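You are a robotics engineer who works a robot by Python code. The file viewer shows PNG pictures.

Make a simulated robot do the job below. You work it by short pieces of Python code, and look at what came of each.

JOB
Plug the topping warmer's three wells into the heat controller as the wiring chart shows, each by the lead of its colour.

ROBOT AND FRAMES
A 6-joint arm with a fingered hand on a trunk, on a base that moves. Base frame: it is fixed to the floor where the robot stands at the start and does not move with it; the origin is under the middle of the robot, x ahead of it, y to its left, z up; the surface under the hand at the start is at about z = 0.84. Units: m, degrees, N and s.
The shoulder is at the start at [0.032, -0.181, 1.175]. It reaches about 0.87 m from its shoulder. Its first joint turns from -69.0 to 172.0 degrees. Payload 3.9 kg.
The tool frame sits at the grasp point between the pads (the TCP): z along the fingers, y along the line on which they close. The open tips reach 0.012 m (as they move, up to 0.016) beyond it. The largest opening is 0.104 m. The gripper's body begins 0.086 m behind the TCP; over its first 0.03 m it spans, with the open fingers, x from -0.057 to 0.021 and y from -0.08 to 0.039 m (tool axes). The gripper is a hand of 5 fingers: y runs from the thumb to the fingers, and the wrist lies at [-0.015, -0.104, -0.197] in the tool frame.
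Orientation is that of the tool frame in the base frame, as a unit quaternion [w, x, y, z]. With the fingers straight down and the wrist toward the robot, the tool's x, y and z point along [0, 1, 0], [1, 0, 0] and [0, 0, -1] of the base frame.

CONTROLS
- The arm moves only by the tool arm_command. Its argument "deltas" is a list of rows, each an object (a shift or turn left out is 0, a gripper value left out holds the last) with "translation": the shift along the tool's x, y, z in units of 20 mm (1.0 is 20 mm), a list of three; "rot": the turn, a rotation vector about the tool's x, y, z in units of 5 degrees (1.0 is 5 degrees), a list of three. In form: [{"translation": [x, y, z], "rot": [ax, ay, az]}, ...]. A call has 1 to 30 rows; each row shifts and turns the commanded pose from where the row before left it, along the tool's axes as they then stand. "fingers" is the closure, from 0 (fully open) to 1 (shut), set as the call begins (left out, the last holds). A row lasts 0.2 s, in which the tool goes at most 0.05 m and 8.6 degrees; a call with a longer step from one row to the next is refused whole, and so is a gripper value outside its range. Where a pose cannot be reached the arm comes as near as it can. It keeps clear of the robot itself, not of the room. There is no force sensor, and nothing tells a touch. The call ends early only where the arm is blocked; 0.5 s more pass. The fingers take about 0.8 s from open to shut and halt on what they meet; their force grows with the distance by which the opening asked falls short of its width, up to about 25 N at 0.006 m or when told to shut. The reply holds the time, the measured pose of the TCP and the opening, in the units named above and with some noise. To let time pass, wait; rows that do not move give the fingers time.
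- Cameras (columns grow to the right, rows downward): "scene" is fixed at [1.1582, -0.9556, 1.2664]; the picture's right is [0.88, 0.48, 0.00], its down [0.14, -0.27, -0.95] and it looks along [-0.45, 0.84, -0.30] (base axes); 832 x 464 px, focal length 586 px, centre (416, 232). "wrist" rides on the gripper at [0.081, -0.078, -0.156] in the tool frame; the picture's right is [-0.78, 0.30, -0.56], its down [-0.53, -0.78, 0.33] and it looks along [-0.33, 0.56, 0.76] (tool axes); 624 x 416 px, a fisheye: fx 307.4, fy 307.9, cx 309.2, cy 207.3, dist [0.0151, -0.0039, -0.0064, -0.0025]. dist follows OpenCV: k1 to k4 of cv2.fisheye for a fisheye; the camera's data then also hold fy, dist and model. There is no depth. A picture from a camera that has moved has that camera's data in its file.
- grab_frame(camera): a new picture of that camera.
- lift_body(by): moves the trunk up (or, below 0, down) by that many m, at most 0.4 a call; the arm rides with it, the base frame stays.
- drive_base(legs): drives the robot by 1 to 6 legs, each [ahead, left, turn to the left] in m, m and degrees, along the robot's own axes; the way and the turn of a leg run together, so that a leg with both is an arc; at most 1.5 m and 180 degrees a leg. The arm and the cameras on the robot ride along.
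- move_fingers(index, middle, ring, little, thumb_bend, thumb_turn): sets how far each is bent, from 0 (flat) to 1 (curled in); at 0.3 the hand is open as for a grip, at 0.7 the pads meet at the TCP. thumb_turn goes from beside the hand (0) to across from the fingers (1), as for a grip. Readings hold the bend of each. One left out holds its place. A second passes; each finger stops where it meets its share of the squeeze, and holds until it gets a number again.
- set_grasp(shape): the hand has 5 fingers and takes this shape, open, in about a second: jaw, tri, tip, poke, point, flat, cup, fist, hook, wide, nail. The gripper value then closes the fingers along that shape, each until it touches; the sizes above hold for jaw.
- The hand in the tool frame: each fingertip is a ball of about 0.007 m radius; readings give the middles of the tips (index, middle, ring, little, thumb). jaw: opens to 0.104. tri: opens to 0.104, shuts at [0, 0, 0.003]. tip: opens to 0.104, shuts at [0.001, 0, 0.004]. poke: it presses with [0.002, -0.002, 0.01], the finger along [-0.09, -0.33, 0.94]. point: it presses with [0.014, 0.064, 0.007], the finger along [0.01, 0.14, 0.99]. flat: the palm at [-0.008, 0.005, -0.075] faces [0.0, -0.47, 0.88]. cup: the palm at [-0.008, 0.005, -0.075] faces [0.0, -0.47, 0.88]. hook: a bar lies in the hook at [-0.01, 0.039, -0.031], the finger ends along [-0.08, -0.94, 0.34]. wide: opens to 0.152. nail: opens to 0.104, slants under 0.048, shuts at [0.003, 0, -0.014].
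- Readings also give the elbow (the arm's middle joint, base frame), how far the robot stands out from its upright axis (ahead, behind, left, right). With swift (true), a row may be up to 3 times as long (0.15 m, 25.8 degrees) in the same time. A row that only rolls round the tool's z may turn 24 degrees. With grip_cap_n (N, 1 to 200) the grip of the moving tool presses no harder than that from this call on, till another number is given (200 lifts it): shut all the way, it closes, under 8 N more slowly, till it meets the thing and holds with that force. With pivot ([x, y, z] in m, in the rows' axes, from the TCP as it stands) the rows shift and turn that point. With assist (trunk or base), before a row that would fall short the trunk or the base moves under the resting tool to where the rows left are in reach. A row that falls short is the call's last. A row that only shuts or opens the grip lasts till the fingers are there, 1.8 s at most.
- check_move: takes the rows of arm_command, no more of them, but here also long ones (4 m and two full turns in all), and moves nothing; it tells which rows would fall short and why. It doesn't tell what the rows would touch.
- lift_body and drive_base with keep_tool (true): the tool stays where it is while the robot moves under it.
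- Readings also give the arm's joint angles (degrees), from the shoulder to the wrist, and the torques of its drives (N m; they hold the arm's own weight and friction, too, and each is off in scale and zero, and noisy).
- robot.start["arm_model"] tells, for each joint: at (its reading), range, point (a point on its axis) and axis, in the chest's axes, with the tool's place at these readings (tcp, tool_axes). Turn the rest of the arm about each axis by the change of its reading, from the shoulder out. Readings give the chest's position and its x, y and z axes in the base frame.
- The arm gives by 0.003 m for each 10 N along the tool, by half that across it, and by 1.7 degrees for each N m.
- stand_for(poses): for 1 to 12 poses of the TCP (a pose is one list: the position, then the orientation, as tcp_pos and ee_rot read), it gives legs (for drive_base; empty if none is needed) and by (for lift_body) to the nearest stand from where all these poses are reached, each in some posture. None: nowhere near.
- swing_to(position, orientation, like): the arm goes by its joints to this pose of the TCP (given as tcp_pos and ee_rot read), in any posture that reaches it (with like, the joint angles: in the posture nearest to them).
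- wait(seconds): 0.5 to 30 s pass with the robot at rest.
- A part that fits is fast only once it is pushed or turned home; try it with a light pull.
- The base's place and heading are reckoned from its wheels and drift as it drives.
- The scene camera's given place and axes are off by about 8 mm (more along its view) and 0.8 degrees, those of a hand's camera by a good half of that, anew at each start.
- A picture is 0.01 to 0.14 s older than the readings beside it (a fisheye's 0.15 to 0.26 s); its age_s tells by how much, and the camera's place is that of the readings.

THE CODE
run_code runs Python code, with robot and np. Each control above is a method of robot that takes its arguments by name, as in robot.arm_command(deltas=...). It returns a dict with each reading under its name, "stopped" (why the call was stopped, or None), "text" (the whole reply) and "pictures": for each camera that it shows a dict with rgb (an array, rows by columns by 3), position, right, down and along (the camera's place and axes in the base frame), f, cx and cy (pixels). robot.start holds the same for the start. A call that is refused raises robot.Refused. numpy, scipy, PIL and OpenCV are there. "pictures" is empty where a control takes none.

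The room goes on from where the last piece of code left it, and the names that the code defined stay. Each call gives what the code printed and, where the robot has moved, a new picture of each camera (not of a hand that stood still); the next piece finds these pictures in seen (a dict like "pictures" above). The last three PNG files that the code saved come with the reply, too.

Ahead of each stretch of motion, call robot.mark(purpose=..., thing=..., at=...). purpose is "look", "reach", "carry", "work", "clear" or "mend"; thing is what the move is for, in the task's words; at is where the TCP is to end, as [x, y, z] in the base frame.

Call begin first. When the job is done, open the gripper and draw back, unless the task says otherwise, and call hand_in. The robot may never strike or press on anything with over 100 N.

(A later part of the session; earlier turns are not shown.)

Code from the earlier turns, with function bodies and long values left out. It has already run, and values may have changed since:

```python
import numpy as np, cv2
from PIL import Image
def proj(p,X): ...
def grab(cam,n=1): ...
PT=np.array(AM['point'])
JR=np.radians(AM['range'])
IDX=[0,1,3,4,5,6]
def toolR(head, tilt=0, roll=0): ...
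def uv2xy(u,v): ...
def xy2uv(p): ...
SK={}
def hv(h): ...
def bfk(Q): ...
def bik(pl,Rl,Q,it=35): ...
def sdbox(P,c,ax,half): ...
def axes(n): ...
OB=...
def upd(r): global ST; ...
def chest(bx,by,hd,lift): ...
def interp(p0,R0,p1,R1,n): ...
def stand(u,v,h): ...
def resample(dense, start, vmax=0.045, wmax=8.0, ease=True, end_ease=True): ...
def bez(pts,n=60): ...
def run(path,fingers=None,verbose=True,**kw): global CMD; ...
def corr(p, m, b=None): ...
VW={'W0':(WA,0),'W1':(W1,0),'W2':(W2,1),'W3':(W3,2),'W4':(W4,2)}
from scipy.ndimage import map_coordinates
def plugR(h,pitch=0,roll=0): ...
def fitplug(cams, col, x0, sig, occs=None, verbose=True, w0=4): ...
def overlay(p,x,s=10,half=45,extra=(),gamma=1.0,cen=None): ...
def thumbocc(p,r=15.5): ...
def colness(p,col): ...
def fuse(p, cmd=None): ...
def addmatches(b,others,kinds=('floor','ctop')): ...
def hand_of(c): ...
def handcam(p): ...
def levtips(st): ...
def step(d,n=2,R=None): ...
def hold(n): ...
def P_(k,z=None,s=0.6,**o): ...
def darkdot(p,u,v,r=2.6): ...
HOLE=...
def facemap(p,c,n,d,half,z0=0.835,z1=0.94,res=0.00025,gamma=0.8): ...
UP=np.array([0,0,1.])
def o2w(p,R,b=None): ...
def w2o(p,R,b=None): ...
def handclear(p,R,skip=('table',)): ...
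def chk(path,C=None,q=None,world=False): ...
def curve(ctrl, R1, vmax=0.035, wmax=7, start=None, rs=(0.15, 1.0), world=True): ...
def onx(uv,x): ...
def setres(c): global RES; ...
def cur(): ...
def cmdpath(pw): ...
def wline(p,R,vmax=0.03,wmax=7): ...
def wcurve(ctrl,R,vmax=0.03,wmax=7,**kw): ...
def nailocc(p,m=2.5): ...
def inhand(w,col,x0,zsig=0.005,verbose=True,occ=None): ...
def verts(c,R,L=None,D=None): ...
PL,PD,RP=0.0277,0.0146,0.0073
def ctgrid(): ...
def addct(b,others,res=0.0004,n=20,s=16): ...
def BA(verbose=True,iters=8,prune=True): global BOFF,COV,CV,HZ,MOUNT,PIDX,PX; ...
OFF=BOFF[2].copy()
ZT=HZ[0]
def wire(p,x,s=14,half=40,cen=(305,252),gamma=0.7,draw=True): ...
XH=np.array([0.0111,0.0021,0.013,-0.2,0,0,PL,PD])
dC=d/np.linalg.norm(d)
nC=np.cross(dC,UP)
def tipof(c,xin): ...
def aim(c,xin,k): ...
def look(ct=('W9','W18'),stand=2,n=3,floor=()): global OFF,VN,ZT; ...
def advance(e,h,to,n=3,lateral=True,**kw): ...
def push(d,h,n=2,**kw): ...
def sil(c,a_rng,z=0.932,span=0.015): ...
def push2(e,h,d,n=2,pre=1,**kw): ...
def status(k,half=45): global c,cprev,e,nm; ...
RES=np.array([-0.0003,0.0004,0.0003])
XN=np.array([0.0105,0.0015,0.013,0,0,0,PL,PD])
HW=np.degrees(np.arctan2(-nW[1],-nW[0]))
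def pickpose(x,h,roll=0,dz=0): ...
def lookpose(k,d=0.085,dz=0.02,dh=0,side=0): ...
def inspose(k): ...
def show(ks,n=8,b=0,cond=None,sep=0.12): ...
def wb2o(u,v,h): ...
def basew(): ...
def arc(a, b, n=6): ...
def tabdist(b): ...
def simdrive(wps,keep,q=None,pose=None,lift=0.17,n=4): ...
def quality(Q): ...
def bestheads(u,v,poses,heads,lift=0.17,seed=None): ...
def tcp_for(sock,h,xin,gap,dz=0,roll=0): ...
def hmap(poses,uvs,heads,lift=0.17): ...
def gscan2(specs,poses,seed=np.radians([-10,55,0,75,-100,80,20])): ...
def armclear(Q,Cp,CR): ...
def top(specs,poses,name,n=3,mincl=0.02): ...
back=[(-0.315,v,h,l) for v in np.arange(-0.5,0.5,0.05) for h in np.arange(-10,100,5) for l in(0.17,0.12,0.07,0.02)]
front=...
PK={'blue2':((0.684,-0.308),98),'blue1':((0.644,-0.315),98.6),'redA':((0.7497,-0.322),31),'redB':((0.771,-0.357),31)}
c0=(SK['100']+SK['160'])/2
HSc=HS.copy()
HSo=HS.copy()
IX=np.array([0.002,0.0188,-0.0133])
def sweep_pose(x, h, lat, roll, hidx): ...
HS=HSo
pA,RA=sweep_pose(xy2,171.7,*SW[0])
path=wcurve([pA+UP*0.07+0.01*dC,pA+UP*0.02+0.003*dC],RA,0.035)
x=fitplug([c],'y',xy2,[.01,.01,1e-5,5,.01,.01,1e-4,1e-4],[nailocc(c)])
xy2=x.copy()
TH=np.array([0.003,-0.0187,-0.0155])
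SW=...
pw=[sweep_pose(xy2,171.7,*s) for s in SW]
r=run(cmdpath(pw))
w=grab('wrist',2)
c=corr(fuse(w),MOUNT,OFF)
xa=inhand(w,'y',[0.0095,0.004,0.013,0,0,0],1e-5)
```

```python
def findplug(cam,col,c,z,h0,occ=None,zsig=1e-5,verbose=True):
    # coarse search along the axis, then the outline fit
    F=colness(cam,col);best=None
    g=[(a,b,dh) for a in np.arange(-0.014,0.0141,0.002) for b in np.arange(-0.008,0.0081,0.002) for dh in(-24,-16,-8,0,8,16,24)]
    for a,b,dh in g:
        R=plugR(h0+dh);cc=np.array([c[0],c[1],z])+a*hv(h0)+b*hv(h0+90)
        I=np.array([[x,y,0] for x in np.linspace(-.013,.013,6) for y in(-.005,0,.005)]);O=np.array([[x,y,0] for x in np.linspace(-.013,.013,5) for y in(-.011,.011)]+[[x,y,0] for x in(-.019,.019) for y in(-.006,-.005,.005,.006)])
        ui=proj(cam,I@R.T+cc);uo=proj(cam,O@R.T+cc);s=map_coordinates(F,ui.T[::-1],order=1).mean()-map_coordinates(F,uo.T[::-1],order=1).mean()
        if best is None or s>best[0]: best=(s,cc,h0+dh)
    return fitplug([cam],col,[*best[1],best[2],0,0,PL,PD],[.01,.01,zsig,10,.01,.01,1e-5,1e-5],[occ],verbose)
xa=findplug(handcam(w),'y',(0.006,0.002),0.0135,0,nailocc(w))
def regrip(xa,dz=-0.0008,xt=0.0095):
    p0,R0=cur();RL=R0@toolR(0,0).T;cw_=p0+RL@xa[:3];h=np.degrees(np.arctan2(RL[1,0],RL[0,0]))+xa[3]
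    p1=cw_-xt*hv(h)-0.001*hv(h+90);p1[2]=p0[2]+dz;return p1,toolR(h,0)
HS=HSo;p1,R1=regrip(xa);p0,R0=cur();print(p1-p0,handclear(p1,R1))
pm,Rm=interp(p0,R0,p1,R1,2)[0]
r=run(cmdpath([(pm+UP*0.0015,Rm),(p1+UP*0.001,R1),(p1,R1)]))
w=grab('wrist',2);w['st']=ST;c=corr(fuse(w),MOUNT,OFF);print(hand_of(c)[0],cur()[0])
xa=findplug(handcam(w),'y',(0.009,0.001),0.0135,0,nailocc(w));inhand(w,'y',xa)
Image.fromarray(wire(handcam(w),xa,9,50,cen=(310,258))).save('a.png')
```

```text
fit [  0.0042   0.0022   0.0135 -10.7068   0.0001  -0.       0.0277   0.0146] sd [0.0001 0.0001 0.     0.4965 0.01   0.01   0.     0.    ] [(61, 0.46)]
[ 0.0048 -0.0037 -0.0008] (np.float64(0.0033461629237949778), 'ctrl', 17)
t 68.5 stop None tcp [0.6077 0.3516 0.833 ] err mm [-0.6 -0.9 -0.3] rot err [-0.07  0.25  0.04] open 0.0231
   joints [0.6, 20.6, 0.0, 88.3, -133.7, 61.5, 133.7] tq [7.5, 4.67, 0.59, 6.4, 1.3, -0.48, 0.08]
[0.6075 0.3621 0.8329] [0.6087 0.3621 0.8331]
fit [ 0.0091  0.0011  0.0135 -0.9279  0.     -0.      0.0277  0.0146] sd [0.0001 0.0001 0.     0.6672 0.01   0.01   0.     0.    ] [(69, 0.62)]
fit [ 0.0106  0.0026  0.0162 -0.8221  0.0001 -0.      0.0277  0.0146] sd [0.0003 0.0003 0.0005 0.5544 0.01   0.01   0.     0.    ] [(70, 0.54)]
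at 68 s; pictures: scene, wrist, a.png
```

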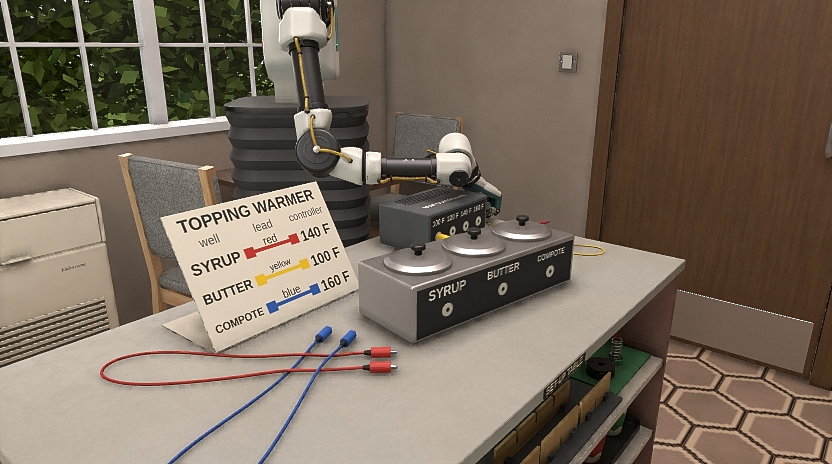

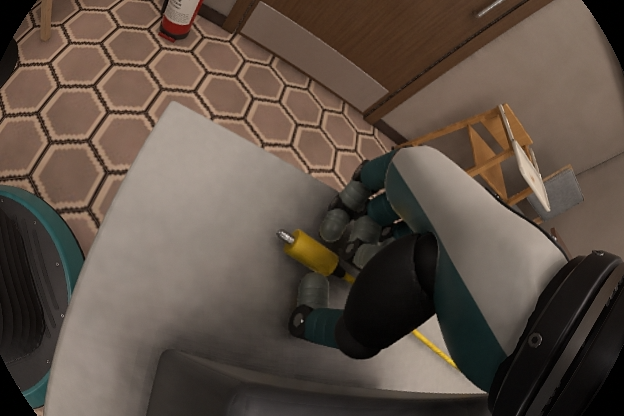

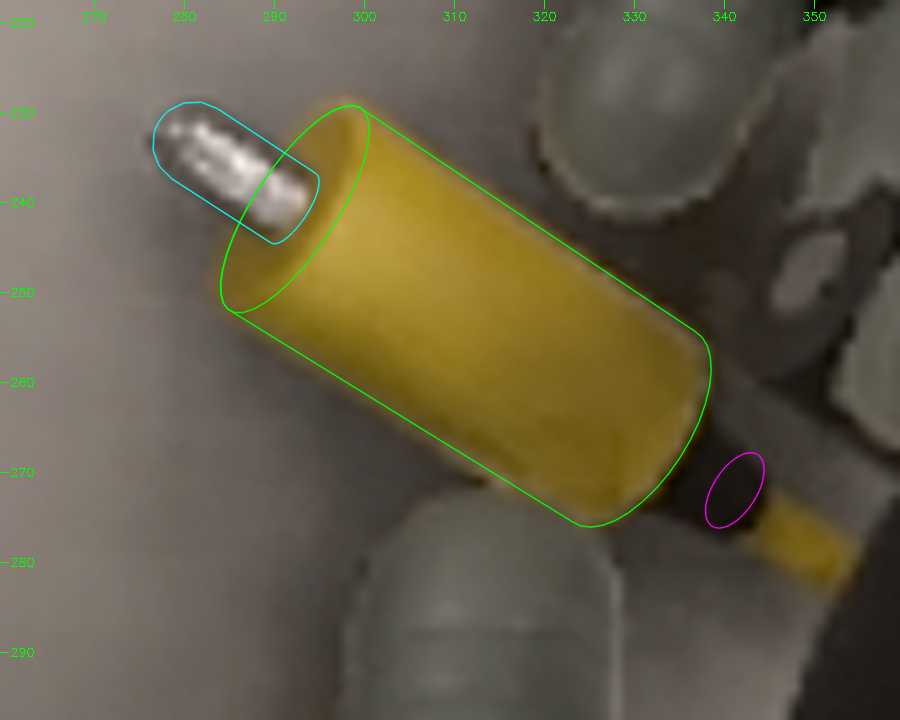

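```python
WY2=w
r=run(step([0,0,0.0006],1),fingers=1.0,grip_cap_n=5);print(r['fingertips'])
wa=grab('wrist',2);wa['st']=ST
HS=HSc;p0,R0=cur();pH=uv2xy(0.13,0.475)+UP*0.925
path=cmdpath([(p0+UP*0.007,R0),(p0+UP*0.015+0.001*dC,R0)])
path+=cmdpath(resample(list(zip(bez([p0+UP*0.015+0.001*dC,p0+UP*0.06+0.003*dC,pH],30),[x[1] for x in interp(p0,R0,pH,toolR(172,0,10),30)])),(p0+UP*0.015+0.001*dC,R0),0.022,5,ease=False));chk(path)
robot.mark(purpose='carry',thing='yellow lead to the BUTTER socket',at=w2o(*tcp_for(SK['butter'],HW,XN,-0.011,0,35))[0].tolist())
r=run(path);print(r['fingertips'])
wb=grab('wrist',2);wb['st']=ST
xa=findplug(handcam(wa),'y',(0.01,0.001),0.0145,0,nailocc(wa));inhand(wa,'y',xa);xb=findplug(handcam(wb),'y',(0.01,0.001),0.0145,0,nailocc(wb));inhand(wb,'y',xb)
Image.fromarray(np.hstack([wire(handcam(wa),xa,10),wire(handcam(wb),xb,10)])).save('a.png')
```

```text
t 69.8 stop None tcp [0.6066 0.3516 0.8337] err mm [-1.7 -0.9 -0.2] rot err [-0.09  0.13  0.04] open 0.011
   joints [0.6, 20.8, 0.0, 88.3, -133.6, 61.6, 133.7] tq [8.08, 4.11, 0.94, 6.49, 1.2, -0.39, 0.09]
[[0.0037, 0.0123, -0.0135], [-0.0094, -0.0042, -0.0538], [-0.0246, -0.0074, -0.0611], [-0.0361, -0.0067, -0.0669], [0.0038, -0.0146, -0.0157]]
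n 7 margin 27 arm 0.029 ik 0.0000 hand 0.010 ctrl #17 at row 0 end [  14.   23.   93. -137.   88.  134.]
t 71.6 stop None tcp [0.6306 0.3465 0.9258] err mm [ 1.3 -0.3  0.6] rot err [-0.12  0.05 -0.27] open 0.0098
   joints [13.6, 22.9, 0.0, 93.6, -137.2, 88.3, 134.4] tq [11.7, 4.85, 0.18, 5.59, 1.06, -0.28, 0.15]
[[0.0033, 0.0121, -0.013], [-0.0077, -0.0022, -0.0572], [-0.0249, -0.005, -0.0631], [-0.0365, -0.0063, -0.0693], [0.0025, -0.0138, -0.0145]]
fit [ 0.0092  0.0004  0.0145 -0.3774  0.     -0.      0.0277  0.0146] sd [0.0001 0.0001 0.     0.4926 0.01   0.01   0.     0.    ] [(66, 0.48)]
fit [ 0.0101  0.0015  0.0163 -1.1271  0.0001 -0.      0.0277  0.0146] sd [0.0003 0.0003 0.0005 0.4916 0.01   0.01   0.     0.    ] [(67, 0.42)]
fit [ 0.0093  0.0008  0.0145 -2.8506  0.     -0.      0.0277  0.0146] sd [0.0001 0.0001 0.     0.475  0.01   0.01   0.     0.    ] [(68, 0.42)]
fit [ 0.0094  0.0008  0.0145 -2.8587  0.0001 -0.      0.0277  0.0146] sd [0.0003 0.0003 0.0006 0.4816 0.01   0.01   0.     0.    ] [(68, 0.42)]
at 72 s; pictures: scene, wrist, a.png
```

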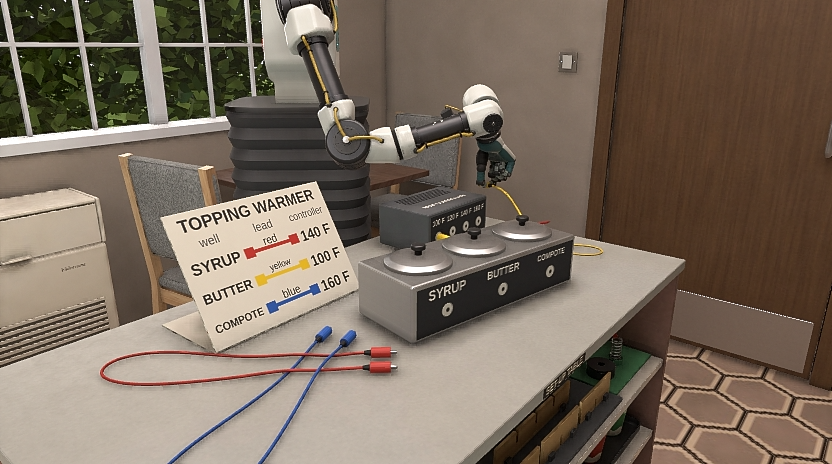

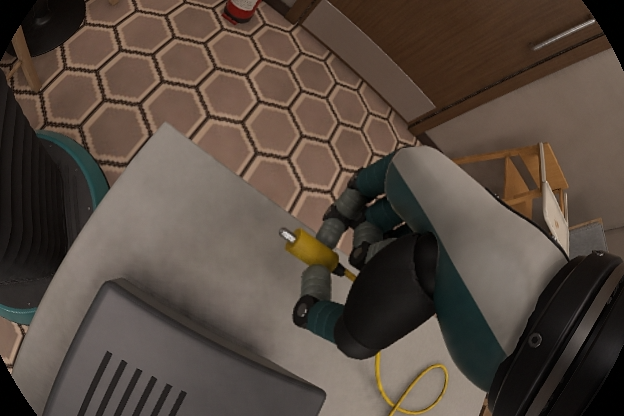

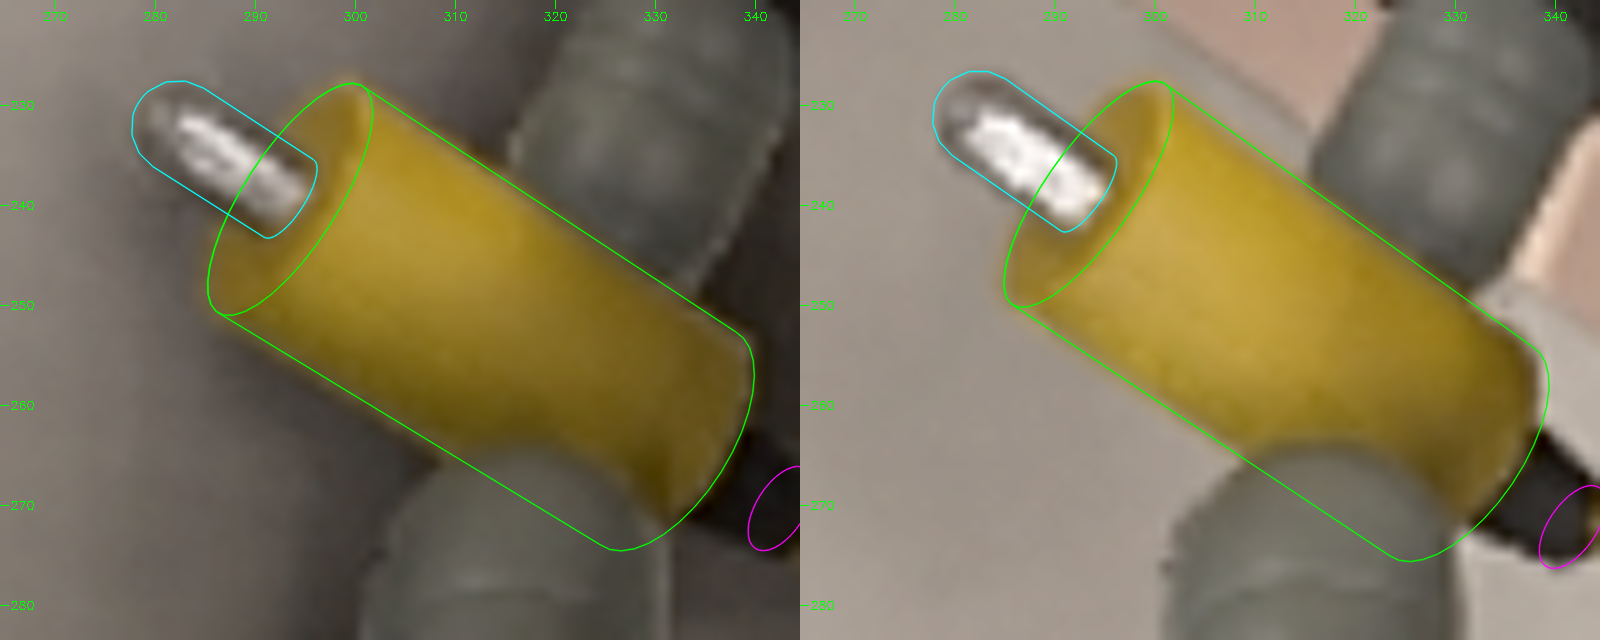

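```python
print('OB',{k:(np.round(v[0],3).tolist(),np.round(v[2],3).tolist()) for k,v in OB.items()})
print('HOLE',HOLE);print('PK',PK);print('XH',XH,'xb',xb,'XN',XN);print('OFF',OFF,'RES',RES,'BOFF',BOFF,'HZ',HZ,'MOUNT',MOUNT)
print('VW',{k:v[1] for k,v in VW.items()});print('PX',{k:np.round(v,4).tolist() for k,v in PX.items()})
print('JR',np.degrees(JR) if np.abs(JR).max()<10 else JR,'IDX',IDX)
print({k:v for k,v in ST.items() if k not in('pictures','text')})
s=grab('scene',3);w=grab('wrist',3)
Image.fromarray(s['rgb']).resize((1664,928),Image.BICUBIC).save('a.png');Image.fromarray(w['rgb']).resize((1248,832),Image.BICUBIC).save('b.png')
```

```text
OB {'table': ([0.694, -0.167, 0.42], [0.297, 0.56, 0.42]), 'warmer': ([0.778, -0.066, 0.888], [0.07, 0.193, 0.047]), 'ctrl': ([0.571, 0.187, 0.888], [0.07, 0.11, 0.048]), 'chart': ([0.53, -0.283, 0.938], [0.004, 0.148, 0.106]), 'lid0': ([0.733, -0.183, 0.94], [0.05, 0.05, 0.008]), 'knob0': ([0.733, -0.183, 0.955], [0.012, 0.012, 0.011]), 'lid1': ([0.778, -0.066, 0.94], [0.05, 0.05, 0.008]), 'knob1': ([0.778, -0.066, 0.955], [0.012, 0.012, 0.011]), 'lid2': ([0.823, 0.05, 0.94], [0.05, 0.05, 0.008]), 'knob2': ([0.823, 0.05, 0.955], [0.012, 0.012, 0.011])}
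HOLE {'100': array([438.3674, 236.2114]), '120': array([452.3491, 230.725 ]), '140': array([465.5348, 225.6128]), '160': array([478.0309, 220.7042]), 'syrup': array([447.36  , 309.2489]), 'butter': array([502.6514, 288.5541]), 'compote': array([549.8034, 270.9532])}
PK {'blue2': ((0.684, -0.308), 98), 'blue1': ((0.644, -0.315), 98.6), 'redA': ((0.7497, -0.322), 31), 'redB': ((0.771, -0.357), 31)}
XH [ 0.0111  0.0021  0.013  -0.2     0.      0.      0.0277  0.0146] xb [ 0.0093  0.0008  0.0145 -2.8506  0.     -0.      0.0277  0.0146] XN [0.0105 0.0015 0.013  0.     0.     0.     0.0277 0.0146]
OFF [0.0032 0.01   0.0085] RES [ 0.0002  0.0004 -0.0002] BOFF [[ 0.     -0.      0.    ]
 [ 0.0013 -0.0006 -0.0001]
 [ 0.0032  0.01    0.0085]] HZ [0.8409 0.9354] MOUNT [0.0045 0.012  0.0022 0.0012 0.0001 0.0056]
VW {'W0': 0, 'W1': 0, 'W2': 1, 'W3': 2, 'W4': 2, 'W5': 2, 'W6': 2, 'S': 0, 'W9': 2, 'W10': 2, 'W11': 2, 'W18': 2, 'W19': 2, 'W20': 2, 'W21': 2, 'W22': 2, 'W23': 2, 'W24': 2, 'W25': 2, 'W26': 2, 'W27': 2, 'W28': 2}
PX {'y1': [0.5953, 0.3792, 0.8479], 'y2': [0.5904, 0.3419, 0.8479], 'k3': [0.8225, 0.0485, 0.9649], 'k2': [0.7771, -0.0678, 0.9656], 'redA': [0.7482, -0.3199, 0.8479], 'cFR': [0.6157, 0.0713, 0.9339], 'cBR': [0.4873, 0.0951, 0.9342], 'cFL': [0.6552, 0.278, 0.9343], 'tH': [0.5869, 0.1128, 0.9356], 'tR': [0.6143, 0.2507, 0.9355], 'wBR': [0.648, -0.2205, 0.9345], 'wFL': [0.9068, 0.0869, 0.9335], 'wBL': [0.7849, 0.1331, 0.9344], 'tFL': [1.0874, 0.3252, 0.8407], 'cBRb': [0.4869, 0.0967, 0.842], 'h100': [0.6279, 0.1006, 0.8807], 'h120': [0.6371, 0.1495, 0.8807], 'h140': [0.6462, 0.1984, 0.8807], 'h160': [0.6554, 0.2473, 0.8807], 'y2b': [0.5907, 0.3407, 0.8479], 'y1b': [0.6134, 0.3555, 0.8478]}
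JR [[ -66.  170.]
 [ -23.  147.]
 [   0.    0.]
 [   2.  144.]
 [-164.  164.]
 [-115.  115.]
 [-172.  172.]] IDX [0, 1, 3, 4, 5, 6]
{'stopped': None, 'time_s': 71.6, 'tcp_pos': [0.6306, 0.3465, 0.9258], 'ee_rot': [-0.007, 0.076, 0.993, -0.088], 'opening': 0.0098, 'shape': 'nail', 'bend': [0.74, 1.0, 1.0, 1.0, 0.5, 1.0], 'fingertips': [[0.0033, 0.0121, -0.013], [-0.0077, -0.0022, -0.0572], [-0.0249, -0.005, -0.0631], [-0.0365, -0.0063, -0.0693], [0.0025, -0.0138, -0.0145]], 'joint angles': [13.6, 22.9, 0.0, 93.6, -137.2, 88.3, 134.4], 'joint torques': [11.7, 4.85, 0.18, 5.59, 1.06, -0.28, 0.15], 'elbow': [0.412, 0.0839, 1.0558], "joints allow a turn about the tool's z of": [30.0, -50.0], 'trunk travel left (down, up)': [-0.451, 0.006], 'robot x, y, heading': [0.1584, 0.2916, 31.7], 'stands out': [0.507, 0.325, 0.29, 0.378], 'chest position': [0.1342, 0.2675, 1.3471], 'chest axes': [[0.8513, 0.5248, -0.0011], [-0.5247, 0.8513, 0.0027], [0.0023, -0.0017, 1.0]]}
at 72 s; pictures: a.png, b.png
```

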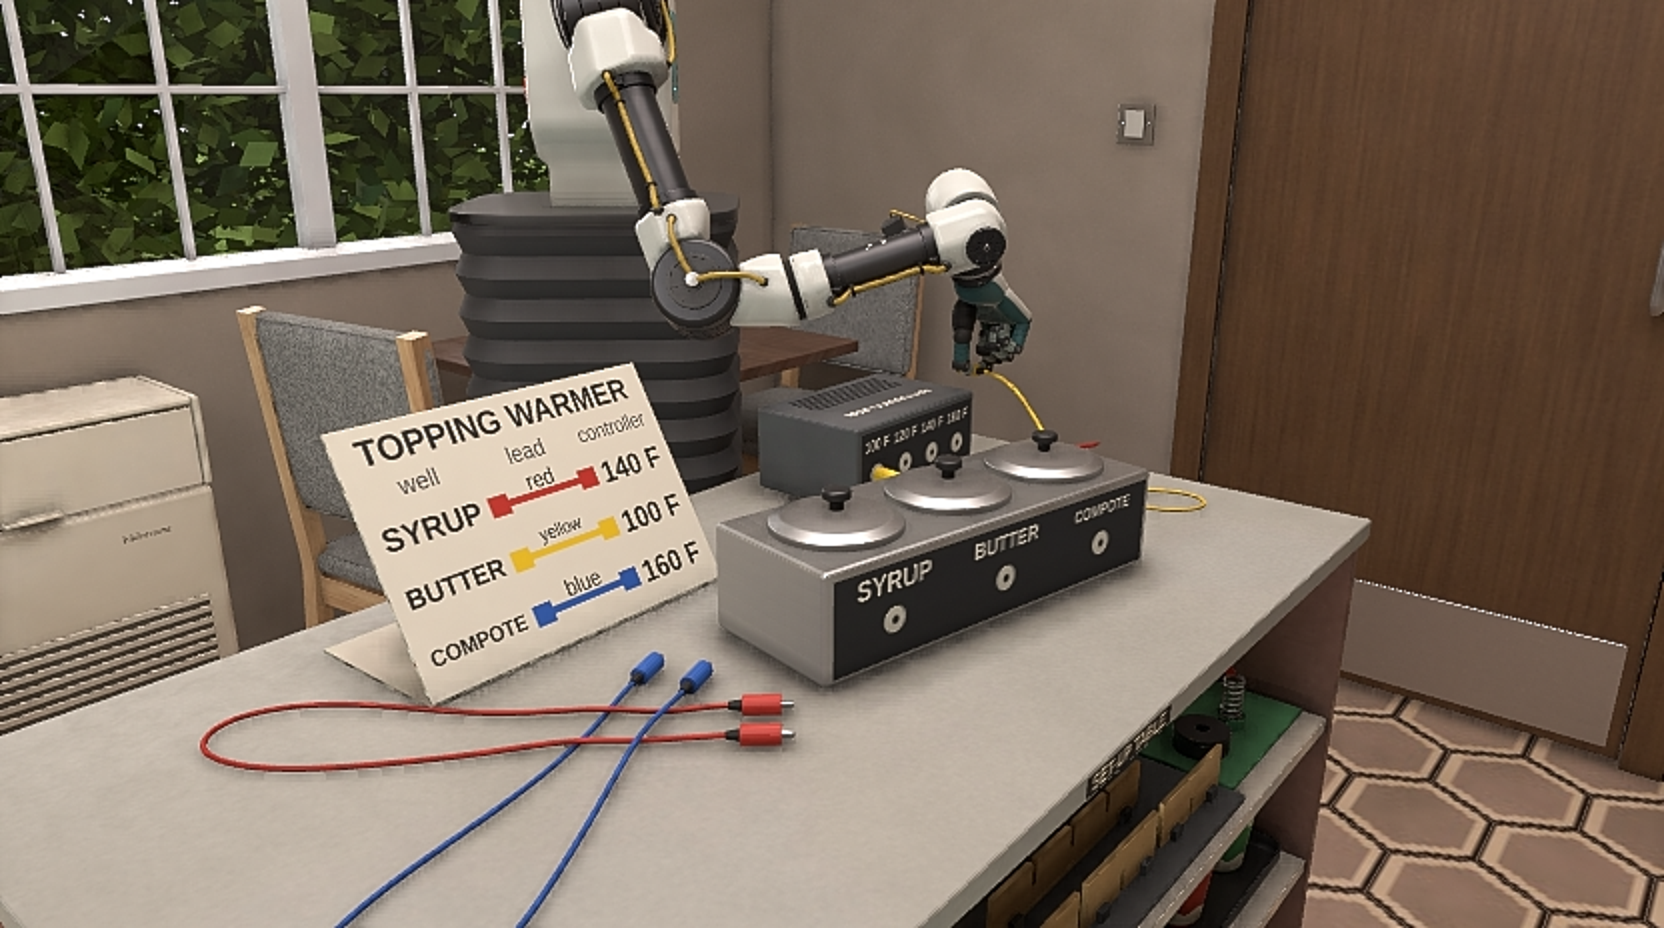

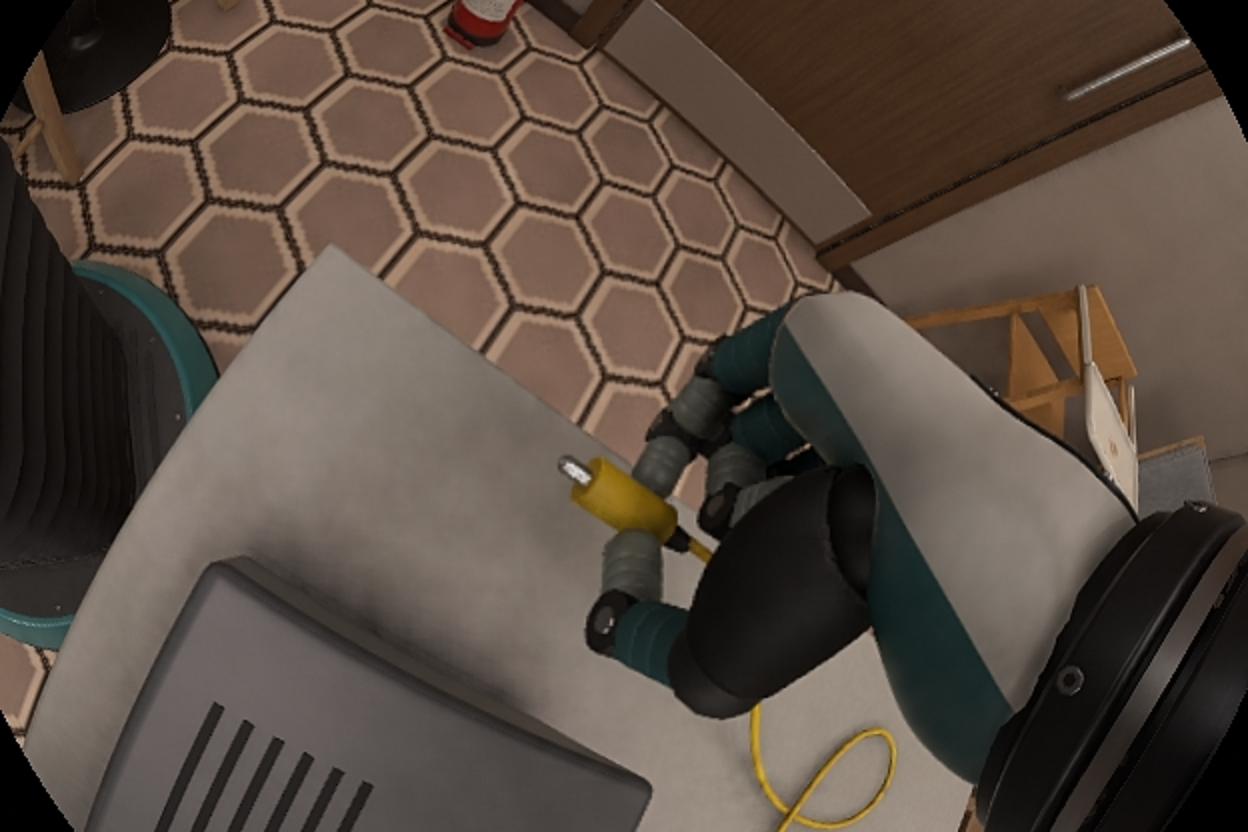

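```python
XH=xb.copy()
b0=basew();print(b0,np.r_[xy2uv(cur()[0]),cur()[0][2]])
heads=np.arange(40,-131,-8)
hmap([cur()],[(-0.319,0.323),(-0.335,0.45),(-0.335,0.58),(-0.25,0.775),(-0.03,0.88),(0.15,0.88),(0.3,0.88)],heads)
def HPz(u,v,z,h,roll,tilt=0): return (np.r_[uv2xy(u,v)[:2],z],toolR(h,tilt,roll))
for ps in [(0.13,0.475,0.93,172,35),(0.3,0.42,0.93,165,35),(0.5,0.38,0.93,160,38),(0.52,0.3,0.92,160,38)]:
    print(ps);hmap([HPz(*ps)],[(-0.319,0.323),(-0.335,0.58),(-0.25,0.775),(-0.03,0.88),(0.2,0.88),(0.4,0.88),(0.62,0.88),(0.84,0.78),(0.94,0.56),(0.94,0.4)],heads)
```

```text
.    .    .    .    .    .    . [   5.   36.   97. -127.   80.  142.]
-0.34  0.45   21   36   29   21   17   12    4    .    .    .    .    .    .    .    .    .    .    .    .    .    .    . [  -4.   48.   98. -112.   73.  133.]
-0.34  0.58    .    .   26   32   22   15   12   10    4    .    .    .    .    .    .    .    .    .    .    .    .    . [   2.   45.   91. -111.   82.  114.]
-0.25  0.78    .    .    .    .    .   30   19   10    5    3    3    1    .    .    .    .    .    .    .    .    .    . [ -7.  57.  88. -95.  80.  92.]
-0.03  0.88    .    .    .    .    .    .    .    .   20   14    2    .    .    .    .    .    .    .    .    .    .    . [-21.  66.  97. -89.  79.  74.]
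 0.15  0.88    .    .    .    .    .    .    .    .    .    .    .   20    1    .    .    .    .    .    .    .    .    . [ -16.   59.  102. -100.   95.   60.]
 0.30  0.88    .    .    .    .    .    .    .    .    .    .    .    .    .   17    .    .    .    .    .    .    .    . [ -17.   64.   99. -100.   97.   41.]
(0.13, 0.475, 0.93, 172, 35)
             40   32   24   16    8    0   -8  -16  -24  -32  -40  -48  -56  -64  -72  -80  -88  -96 -104 -112 -120 -128
-0.32  0.32    5    .    .    .    .    .    .    .    .    .    .    .    .    .    .    .    .    .    .    .    .    . [  19.   21.   92. -157.  109.  139.]
-0.34  0.58    .   25   16    7    3    .    .    .    .    .    .    .    .    .    .    .    .    .    .    .    .    . [ -12.   63.  102. -118.   83.  141.]
-0.25  0.78    .    .    .    .   22   17    7    2    .    .    .    .    .    .    .    .    .    .    .    .    .    . [ -17.   67.  104. -114.   78.  119.]
-0.03  0.88    .    .    .    .    .    .    .    .   22   13    3    .    .    .    .    .    .    .    .    .    .    . [ -19.   63.  115. -120.   83.   96.]
 0.20  0.88    .    .    .    .    .    .    .    .    .    .    .    .   20   13    2    .    .    .    .    .    .    . [ -24.   65.  121. -121.   83.   70.]
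 0.40  0.88    .    .    .    .    .    .    .    .    .    .    .    .    .    .    .   16   18    6    0    .    .    . [  -5.   52.  106. -127.   97.   23.]
 0.62  0.88    .    .    .    .    .    .    .    .    .    .    .    .    .    .    .    .    .   27   18   13    4    . [  -3.   65.   77. -114.   84.  -10.]
 0.84  0.78    .    .    .    .    .    .    .    .    .    .    .    .    .    .    .    .    .    9    5    .    .    . [ -9.  73.  35. -94.  73. -54.]
 0.94  0.56    .    .    .    .    .    .    .    .    .    .    .    .    .    .    .    .    .    .    .    .    .    . [ -66.  -51.    9.   33.   41. -111.]
 0.94  0.40    .    .    .    .    .    .    .    .    .    .    .    .    .    .    .    .    .    .    .    .    .    . [ -82.  -52.   30. -179.  -23.   87.]
(0.3, 0.42, 0.93, 165, 35)
             40   32   24   16    8    0   -8  -16  -24  -32  -40  -48  -56  -64  -72  -80  -88  -96 -104 -112 -120 -128
-0.32  0.32   13    2    .    .    .    .    .    .    .    .    .    .    .    .    .    .    .    .    .    .    .    . [  35.   34.   57. -151.   95.  127.]
-0.34  0.58   21   27   22    9    .    .    .    .    .    .    .    .    .    .    .    .    .    .    .    .    .    . [  16.   55.   60. -126.   88.  113.]
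-0.25  0.78    .    .   10   29   22   14    3    .    .    .    .    .    .    .    .    .    .    .    .    .    .    . [   8.   60.   64. -118.   84.   98.]
-0.03  0.88    .    .    .    .    .    .   26   18   10    6    .    .    .    .    .    .    .    .    .    .    .    . [  -7.   64.   88. -114.   82.   95.]
 0.20  0.88    .    .    .    .    .    .    .    .    .   19   17    6    0    .    .    .    2    .    .    .    .    . [ -21.   69.  110. -114.   77.   91.]
 0.40  0.88    .    .    .    .    .    .    .    .    .    .    .    .   14   19    7    0    .    .    .    1    .    . [  -8.   53.  109. -126.   95.   56.]
 0.62  0.88    .    .    .    .    .    .    .    .    .    .    .    .    .    .    .   20   18    9    4    .    .    . [ -17.   72.   95. -109.   76.   29.]
 0.84  0.78    .    .    .    .    .    .    .    .    .    .    .    .    .    .    .    .    .   11   26   17   11    0 [   6.   59.   73. -122.   89.  -14.]
 0.94  0.56    .    .    .    .    .    .    .    .    .    .    .    .    .    .    .    .    .    .    .    .   22   23 [  13.   55.   69. -128.   92.  -40.]
 0.94  0.40    .    .    .    .    .    .    .    .    .    .    .    .    .    .    .    .    .    .    .    .    .    . [ -55.  -57.    2.   38.   63. -113.]
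(0.5, 0.38, 0.93, 160, 38)
             40   32   24   16    8    0   -8  -16  -24  -32  -40  -48  -56  -64  -72  -80  -88  -96 -104 -112 -120 -128
-0.32  0.32    .    .    .    .    .    .    .    .    .    .    .    .    .    .    .    .    .    .    .    .    .    . [  68.   36.    2. -166.   72.  102.]
-0.34  0.58    .    .    .    .    .    .    .    .    .    .    .    .    .    .    .    .    .    .    .    .    .    . [  57.   53.    2. -151.   72.   81.]
-0.25  0.78    .    .    .    .    .    .    .    .    .    .    .    .    .    .    .    .    .    .    .    .    .    . [  39.   70.    2. -128.   61.   66.]
-0.03  0.88    .    .    .   18   16   10    .    .    .    .    .    .    .    .    .    .    .    .    .    .    .    . [  -0.   69.   46. -106.   76.   84.]
 0.20  0.88    .    .    .    .    .    .   16   23   14    9    .    .    .    .    .    .    .    .    .    .    .    . [   4.   55.   85. -126.   91.   90.]
 0.40  0.88    .    .    .    .    .    .    .    .    .   20   18    8    3    .    .    .    0    .    .    .    .    . [ -19.   70.  104. -115.   77.   92.]
 0.62  0.88    .    .    .    .    .    .    .    .    .    .    .    .    9   24   11    5    .    .    .    .    .    . [  -6.   56.  104. -126.   91.   57.]
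 0.84  0.78    .    .    .    .    .    .    .    .    .    .    .    .    .    .    .    .   21   19    9    4    .    . [ -18.   69.  103. -114.   76.   35.]
 0.94  0.56    .    .    .    .    .    .    .    .    .    .    .    .    .    .    .    .    .    .    .    .   25   15 [ -16.   63.  110. -120.   83.    8.]
 0.94  0.40    .    .    .    .    .    .    .    .    .    .    .    .    .    .    .    .    .    .    .    .    .    . [-104.  -58.   59.  -17.   40.  -98.]
(0.52, 0.3, 0.92, 160, 38)
             40   32   24   16    8    0   -8  -16  -24  -32  -40  -48  -56  -64  -72  -80  -88  -96 -104 -112 -120 -128
-0.32  0.32    .    .    .    .    .    .    .    .    .    .    .    .    .    .    .    .    .    .    .    .    .    . [  65.   41.    2. -162.   71.   94.]
-0.34  0.58    .    .    .    .    .    .    .    .    .    .    .    .    .    .    .    .    .    .    .    .    .    . [  62.   59.    2. -150.   59.   70.]
-0.25  0.78    .    .    .    .    .    .    .    .    .    .    .    .    .    .    .    .    .    .    .    .    .    . [  37.   72.    2. -121.   53.   55.]
-0.03  0.88    .    .    .    .    .    .    .    .    .    .    .    .    .    .    .    .    .    .    .    .    .    . [-29.  67.   2. -59.  71.  45.]
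 0.20  0.88    .    .    .    .    .    .   23   26   19    6    .    .    .    .    .    .    .    .    .    .    .    . [  14.   54.   65. -130.   89.   74.]
 0.40  0.88    .    .    .    .    .    .    .    .    .   29   19   13    3    .    .    .    .    .    .    .    .    . [  -6.   62.   86. -118.   82.   75.]
 0.62  0.88    .    .    .    .    .    .    .    .    .    .    .    .   30   18   12    2    .    .    .    .    .    . [  -5.   61.   88. -120.   84.   53.]
 0.84  0.78    .    .    .    .    .    .    .    .    .    .    .    .    .    .    .   26   21   13    6    .    .    . [ -12.   66.   92. -115.   78.   32.]
 0.94  0.56    .    .    .    .    .    .    .    .    .    .    .    .    .    .    .    .    .    .   11   26   13    6 [ -10.   56.  106. -126.   88.   11.]
 0.94  0.40    .    .    .    .    .    .    .    .    .    .    .    .    .    .    .    .    .    .    .    .    .   23 [ -23.   65.  116. -122.   79.    6.]
at 72 s; pictures: none, as the robot has not moved
```

```python
print(HS.round(3).tolist())
for roll in (0,15,25,35,45):
    ps=tcp_for(SK['butter'],HW,XH,-0.010,0,roll);print(roll,handclear(*ps),handclear(*ps,skip=[k for k in OB if k!='table']),xy2uv(ps[0]))
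hd=np.arange(-64,-165,-6)
for roll in (15,25,35):
    print('roll',roll)
    hmap([tcp_for(SK['butter'],HW,XH,g,0,roll) for g in(0.10,-0.012)],[(0.84,0.78),(0.91,0.66),(0.93,0.55),(0.93,0.45),(0.93,0.35),(0.93,0.25),(1.0,0.45),(1.0,0.3),(1.0,0.15),(1.0,0.0)],hd)
```

```text
[[0.003, -0.014, -0.014, 0.008], [0.003, -0.028, -0.021, 0.009], [0.002, -0.04, -0.028, 0.011], [0.0, -0.04, -0.045, 0.01], [0.0, -0.038, -0.06, 0.014], [0.0, -0.034, -0.078, 0.017], [0.0, -0.03, -0.1, 0.02], [0.004, 0.011, -0.013, 0.007], [0.005, 0.022, -0.024, 0.009], [0.008, 0.036, -0.042, 0.009], [0.013, 0.03, -0.075, 0.01], [-0.009, 0.008, -0.04, 0.01], [-0.009, 0.026, -0.04, 0.01], [-0.027, 0.015, -0.042, 0.012], [-0.045, 0.015, -0.046, 0.012], [-0.046, 0.025, -0.075, 0.012], [-0.018, 0.0, -0.1, 0.036], [-0.015, -0.05, -0.14, 0.038], [-0.015, -0.104, -0.197, 0.05], [0.085, -0.085, -0.165, 0.024]]
0 (np.float64(0.0015800661136540842), 'warmer', 10) (np.float64(0.031500001265023454), 'table', 7) [0.4526 0.0753]
15 (np.float64(-0.0004110532282207754), 'warmer', 10) (np.float64(0.028434684826352537), 'table', 7) [0.452  0.0715]
25 (np.float64(-0.0004081704128802901), 'warmer', 10) (np.float64(0.02655181333161611), 'table', 7) [0.4516 0.0691]
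35 (np.float64(-0.0004058646022605302), 'warmer', 10) (np.float64(0.024864866725858477), 'table', 7) [0.4512 0.0669]
45 (np.float64(-0.00040420585724993373), 'warmer', 10) (np.float64(0.021469892205878645), 'table', 8) [0.4509 0.0648]
roll 15
            -64  -70  -76  -82  -88  -94 -100 -106 -112 -118 -124 -130 -136 -142 -148 -154 -160
 0.84  0.78    .    .    .    .    .    .    .    .    .    .    .    .    .    .    .    .    . [  24.   57.   30. -131.   92.  -11.]
 0.91  0.66    .    .    .    .    .    .    .    .    .    .    .    .    .    .    .    .    . [  26.   63.    7. -131.   86.  -24.]
 0.93  0.55   13   16   14   10    5    .    .    .    .    .    .    .    .    .    .    .    . [ -13.   68.   41. -100.   86.  -10.]
 0.93  0.45    .    .    4   18    9    3    0    .    .    .    .    .    .    .    .    .    . [ -19.   69.   64. -102.   85.   -0.]
 0.93  0.35    .    .    .    .    5   12    3    .    .    .    .    .    .    .    0    .    . [ -20.   66.   79. -109.   88.    3.]
 0.93  0.25    .    .    .    .    .    .   12    7    .    .    .    .    .    .    .    .    . [-41.  79.  90. -98.  71.   8.]
 1.00  0.45    .    .   12   19   14    8    5    1    .    .    .    .    .    .    .    .    . [ -14.   68.   48. -104.   86.  -15.]
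 1.00  0.30    .    .    .    .    .    8   17    7    0    .    .    .    .    .    .    .    . [ -17.   67.   71. -111.   88.   -9.]
 1.00  0.15    .    .    .    .    .    .    .    .   14   13    3    .    .    .    .    .    . [ -37.   78.   84. -102.   73.   -9.]
 1.00  0.00    .    .    .    .    .    .    .    .    .    .    .   20   16    6    0    .    . [ -30.   74.   87. -114.   79.  -21.]
roll 25
            -64  -70  -76  -82  -88  -94 -100 -106 -112 -118 -124 -130 -136 -142 -148 -154 -160
 0.84  0.78    .    .    .    .    .    .    .    .    .    .    .    .    .    .    .    .    . [  22.   57.   30. -129.   85.  -10.]
 0.91  0.66    .    .    .    .    .    .    .    .    .    .    .    .    .    .    .    .    . [  11.   64.   18. -115.   80.  -19.]
 0.93  0.55    .   12   22   20   15   12    3    .    .    .    .    .    .    .    .    .    . [ -12.   67.   53. -103.   78.   -4.]
 0.93  0.45    .    .    .   10   21   13    8    5    .    .    .    .    .    .    .    .    . [ -15.   66.   71. -109.   80.    2.]
 0.93  0.35    .    .    .    .    .   14   16    8    3    0    .    .    .    .    .    .    . [ -16.   63.   84. -116.   84.    3.]
 0.93  0.25    .    .    .    .    .    .    .   18   12    5    0    .    .    .    .    .    . [ -34.   75.   95. -108.   69.    8.]
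 1.00  0.45    .    .    .   13   23   19   13   10    2    .    .    .    .    .    .    .    . [ -12.   67.   57. -107.   79.  -11.]
 1.00  0.30    .    .    .    .    .    .   14   21   12    7    3    .    .    .    .    .    . [ -13.   64.   76. -115.   83.  -10.]
 1.00  0.15    .    .    .    .    .    .    .    .    .   19   19   10    4    1    .    .    . [ -13.   61.   86. -123.   86.  -18.]
 1.00  0.00    .    .    .    .    .    .    .    .    .    .    .    .   23   23   14    7    1 [  -9.   58.   87. -130.   88.  -35.]
roll 35
            -64  -70  -76  -82  -88  -94 -100 -106 -112 -118 -124 -130 -136 -142 -148 -154 -160
 0.84  0.78    .    .    .    .    .    .    .    .    .    .    .    .    .    .    .    .    . [  42.   57.    2. -140.   66.  -19.]
 0.91  0.66   14   11    8    2    .    .    .    .    .    .    .    .    .    .    .    .    . [-17.  69.  39. -92.  65.  -8.]
 0.93  0.55    .    .   17   28   25   17    8    0    .    .    .    .    .    .    .    .    . [  -9.   64.   61. -110.   72.   -0.]
 0.93  0.45    .    .    .    .   19   25   19   11    3    .    .    .    .    .    .    .    . [ -11.   62.   77. -117.   76.    3.]
 0.93  0.35    .    .    .    .    .    .   23   20   14    7    .    .    .    .    .    .    . [ -28.   71.   90. -110.   64.   10.]
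 0.93  0.25    .    .    .    .    .    .    .    .   25   18   12    4    .    .    .    .    . [ -28.   69.   98. -116.   67.    6.]
 1.00  0.45    .    .    .    .   18   29   25   18    9    0    .    .    .    .    .    .    . [  -8.   64.   63. -112.   73.  -10.]
 1.00  0.30    .    .    .    .    .    .    .   22   27   19   13    4    .    .    .    .    . [ -10.   60.   80. -120.   77.  -12.]
 1.00  0.15    .    .    .    .    .    .    .    .    .    .   26   26   18   11    3    .    . [ -10.   57.   87. -125.   80.  -23.]
 1.00  0.00    .    .    .    .    .    .    .    .    .    .    .    .   11   26   31   22   15 [  -5.   53.   86. -129.   83.  -42.]
at 72 s; pictures: none, as the robot has not moved
```

```python
P1=HPz(0.28,0.44,0.955,165,22)
path=wcurve([(cur()[0]+P1[0])/2+[0,0,0.01],P1[0]],P1[1],vmax=0.03);qs=chk(path);print(np.degrees(qs[:,IDX]).round())
hmap([P1],[(-0.319,0.323),(-0.34,0.45),(-0.34,0.58),(-0.25,0.78),(-0.03,0.885),(0.2,0.885),(0.35,0.885),(0.5,0.885)],np.arange(40,-90,-6))
wpK=[tuple(b0),(-0.34,0.58,27),(-0.25,0.78,11),(-0.03,0.885,-13),(0.33,0.885,-60)]
q=simdrive(wpK,True,q=qs[-1],pose=P1)
wpR=[wpK[-1],(0.63,0.885,-68),(0.85,0.785,-76),(0.94,0.52,-85)]
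q2=simdrive(wpR,False,q=q)
```

```text
n 8 margin 18 arm 0.072 ik 0.0001 hand 0.030 ctrl #2 at row 0 end [  37.   27.   63. -146.   93.  126.]
[[  15.   24.   92. -136.   88.  133.]
 [  17.   25.   89. -134.   88.  132.]
 [  20.   27.   85. -135.   89.  131.]
 [  25.   27.   80. -138.   91.  131.]
 [  29.   27.   74. -141.   93.  130.]
 [  33.   27.   69. -144.   94.  129.]
 [  35.   27.   65. -146.   94.  127.]
 [  37.   27.   63. -146.   93.  126.]]
             40   34   28   22   16   10    4   -2   -8  -14  -20  -26  -32  -38  -44  -50  -56  -62  -68  -74  -80  -86
-0.32  0.32   24   21   14    7    2    .    .    .    .    .    .    .    .    .    .    .    .    .    .    .    .    . [  27.   39.   69. -134.   90.  132.]
-0.34  0.45   31   27   23   21   14    7    3    .    .    .    .    .    .    .    .    .    .    .    .    .    .    . [  10.   58.   70. -111.   80.  127.]
-0.34  0.58    .   22   29   24   21   19   12    6    .    .    .    .    .    .    .    .    .    .    .    .    .    . [  16.   55.   64. -114.   85.  112.]
-0.25  0.78    .    .    .    .   19   26   20   16   15   13    7    .    .    .    .    .    .    .    .    .    .    . [  13.   58.   65. -110.   88.   94.]
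-0.03  0.89    .    .    .    .    .    .    .    .    5   25   14    7    3    1    1    0    .    .    .    .    .    . [   1.   60.   86. -105.   89.   87.]
 0.20  0.89    .    .    .    .    .    .    .    .    .    .    .    .    .   22   11    0    .    .    .    .    .    . [ -12.   64.  105. -103.   87.   80.]
 0.35  0.89    .    .    .    .    .    .    .    .    .    .    .    .    .    .    .    .   21    7    .    .    .    . [ -13.   65.  106. -104.   91.   63.]
 0.50  0.89    .    .    .    .    .    .    .    .    .    .    .    .    .    .    .    .    .    .    .   13    1    . [  -5.   61.   98. -110.  101.   39.]
base [-0.33  0.39] 31 gap 0.327 hand [0.28  0.44  0.955] h 165 [  31.   34.   66. -138.   93.  124.] m 22 e 0.000 arm 0.13 hand 0.104
base [-0.33  0.45] 30 gap 0.333 hand [0.28  0.44  0.955] h 165 [  27.   41.   67. -131.   91.  121.] m 24 e 0.000 arm 0.14 hand 0.104
base [-0.34  0.52] 28 gap 0.337 hand [0.28  0.44  0.955] h 165 [  22.   48.   66. -123.   89.  116.] m 26 e 0.000 arm 0.15 hand 0.104
base [-0.34  0.58] 27 gap 0.343 hand [0.28  0.44  0.955] h 165 [  18.   54.   64. -116.   86.  111.] m 29 e 0.000 arm 0.17 hand 0.104
base [-0.32  0.63] 23 gap 0.337 hand [0.28  0.44  0.955] h 165 [  16.   55.   65. -114.   86.  107.] m 29 e 0.000 arm 0.17 hand 0.104
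base [-0.3   0.68] 19 gap 0.336 hand [0.28  0.44  0.955] h 165 [  14.   57.   65. -111.   86.  103.] m 29 e 0.000 arm 0.17 hand 0.104
base [-0.28  0.73] 15 gap 0.341 hand [0.28  0.44  0.955] h 165 [  12.   58.   65. -109.   86.   99.] m 29 e 0.000 arm 0.18 hand 0.104
base [-0.25  0.78] 11 gap 0.350 hand [0.28  0.44  0.955] h 165 [  10.   59.   66. -107.   86.   94.] m 29 e 0.000 arm 0.18 hand 0.104
base [-0.2   0.81] 5 gap 0.344 hand [0.28  0.44  0.955] h 165 [   8.   60.   71. -106.   87.   93.] m 28 e 0.000 arm 0.18 hand 0.104
base [-0.15  0.84] -1 gap 0.342 hand [0.28  0.44  0.955] h 165 [   5.   60.   76. -105.   87.   91.] m 28 e 0.000 arm 0.18 hand 0.104
base [-0.09  0.87] -7 gap 0.344 hand [0.28  0.44  0.955] h 165 [   1.   61.   81. -104.   87.   90.] m 28 e 0.000 arm 0.18 hand 0.104
base [-0.03  0.88] -13 gap 0.351 hand [0.28  0.44  0.955] h 165 [  -2.   62.   86. -102.   87.   88.] m 28 e 0.000 arm 0.18 hand 0.104
base [0.06 0.91] -25 gap 0.378 hand [0.28  0.44  0.955] h 165 [   1.   58.   90. -107.   93.   81.] m 22 e 0.000 arm 0.17 hand 0.104
base [0.15 0.92] -36 gap 0.387 hand [0.28  0.44  0.955] h 165 [   2.   54.   94. -111.   99.   73.] m 16 e 0.000 arm 0.16 hand 0.104
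base [0.24 0.91] -48 gap 0.378 hand [0.28  0.44  0.955] h 165 [   2.   51.   99. -115.  104.   66.] m 11 e 0.000 arm 0.15 hand 0.104
base [0.33 0.88] -60 gap 0.350 hand [0.28  0.44  0.955] h 165 [   1.   48.  104. -117.  108.   59.] m 7 e 0.000 arm 0.15 hand 0.104
base [0.4  0.89] -62 gap 0.354 hand [0.339 0.446 0.955] h 163 [   1.   48.  104. -117.  108.   59.] m 7 e 0.000 arm 0.16 hand 0.131
base [0.48 0.89] -64 gap 0.355 hand [0.399 0.45  0.955] h 161 [   1.   48.  104. -117.  108.   59.] m 7 e 0.000 arm 0.17 hand 0.143
base [0.56 0.89] -66 gap 0.354 hand [0.459 0.452 0.955] h 159 [   1.   48.  104. -117.  108.   59.] m 7 e 0.000 arm 0.19 hand 0.154
base [0.63 0.88] -68 gap 0.352 hand [0.519 0.451 0.955] h 157 [   1.   48.  104. -117.  108.   59.] m 7 e 0.000 arm 0.21 hand 0.165
base [0.69 0.86] -70 gap 0.340 hand [0.56  0.433 0.955] h 155 [   1.   48.  104. -117.  108.   59.] m 7 e 0.000 arm 0.21 hand 0.166
base [0.74 0.84] -72 gap 0.337 hand [0.6   0.414 0.955] h 153 [   1.   48.  104. -117.  108.   59.] m 7 e 0.000 arm 0.22 hand 0.177
base [0.8  0.81] -74 gap 0.342 hand [0.64  0.393 0.955] h 151 [   1.   48.  104. -117.  108.   59.] m 7 e 0.000 arm 0.22 hand 0.195
base [0.85 0.78] -76 gap 0.356 hand [0.679 0.371 0.955] h 149 [   1.   48.  104. -117.  108.   59.] m 7 e 0.000 arm 0.23 hand 0.219
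base [0.88 0.72] -78 gap 0.335 hand [0.69  0.313 0.955] h 147 [   1.   48.  104. -117.  108.   59.] m 7 e 0.000 arm 0.20 hand 0.215
base [0.9  0.65] -80 gap 0.326 hand [0.698 0.255 0.955] h 144 [   1.   48.  104. -117.  108.   59.] m 7 e 0.000 arm 0.18 hand 0.224
base [0.92 0.59] -83 gap 0.329 hand [0.703 0.196 0.955] h 142 [   1.   48.  104. -117.  108.   59.] m 7 e 0.000 arm 0.16 hand 0.238
base [0.94 0.52] -85 gap 0.343 hand [0.707 0.138 0.955] h 140 [   1.   48.  104. -117.  108.   59.] m 7 e 0.000 arm 0.16 hand 0.248
at 72 s; pictures: none, as the robot has not moved
```

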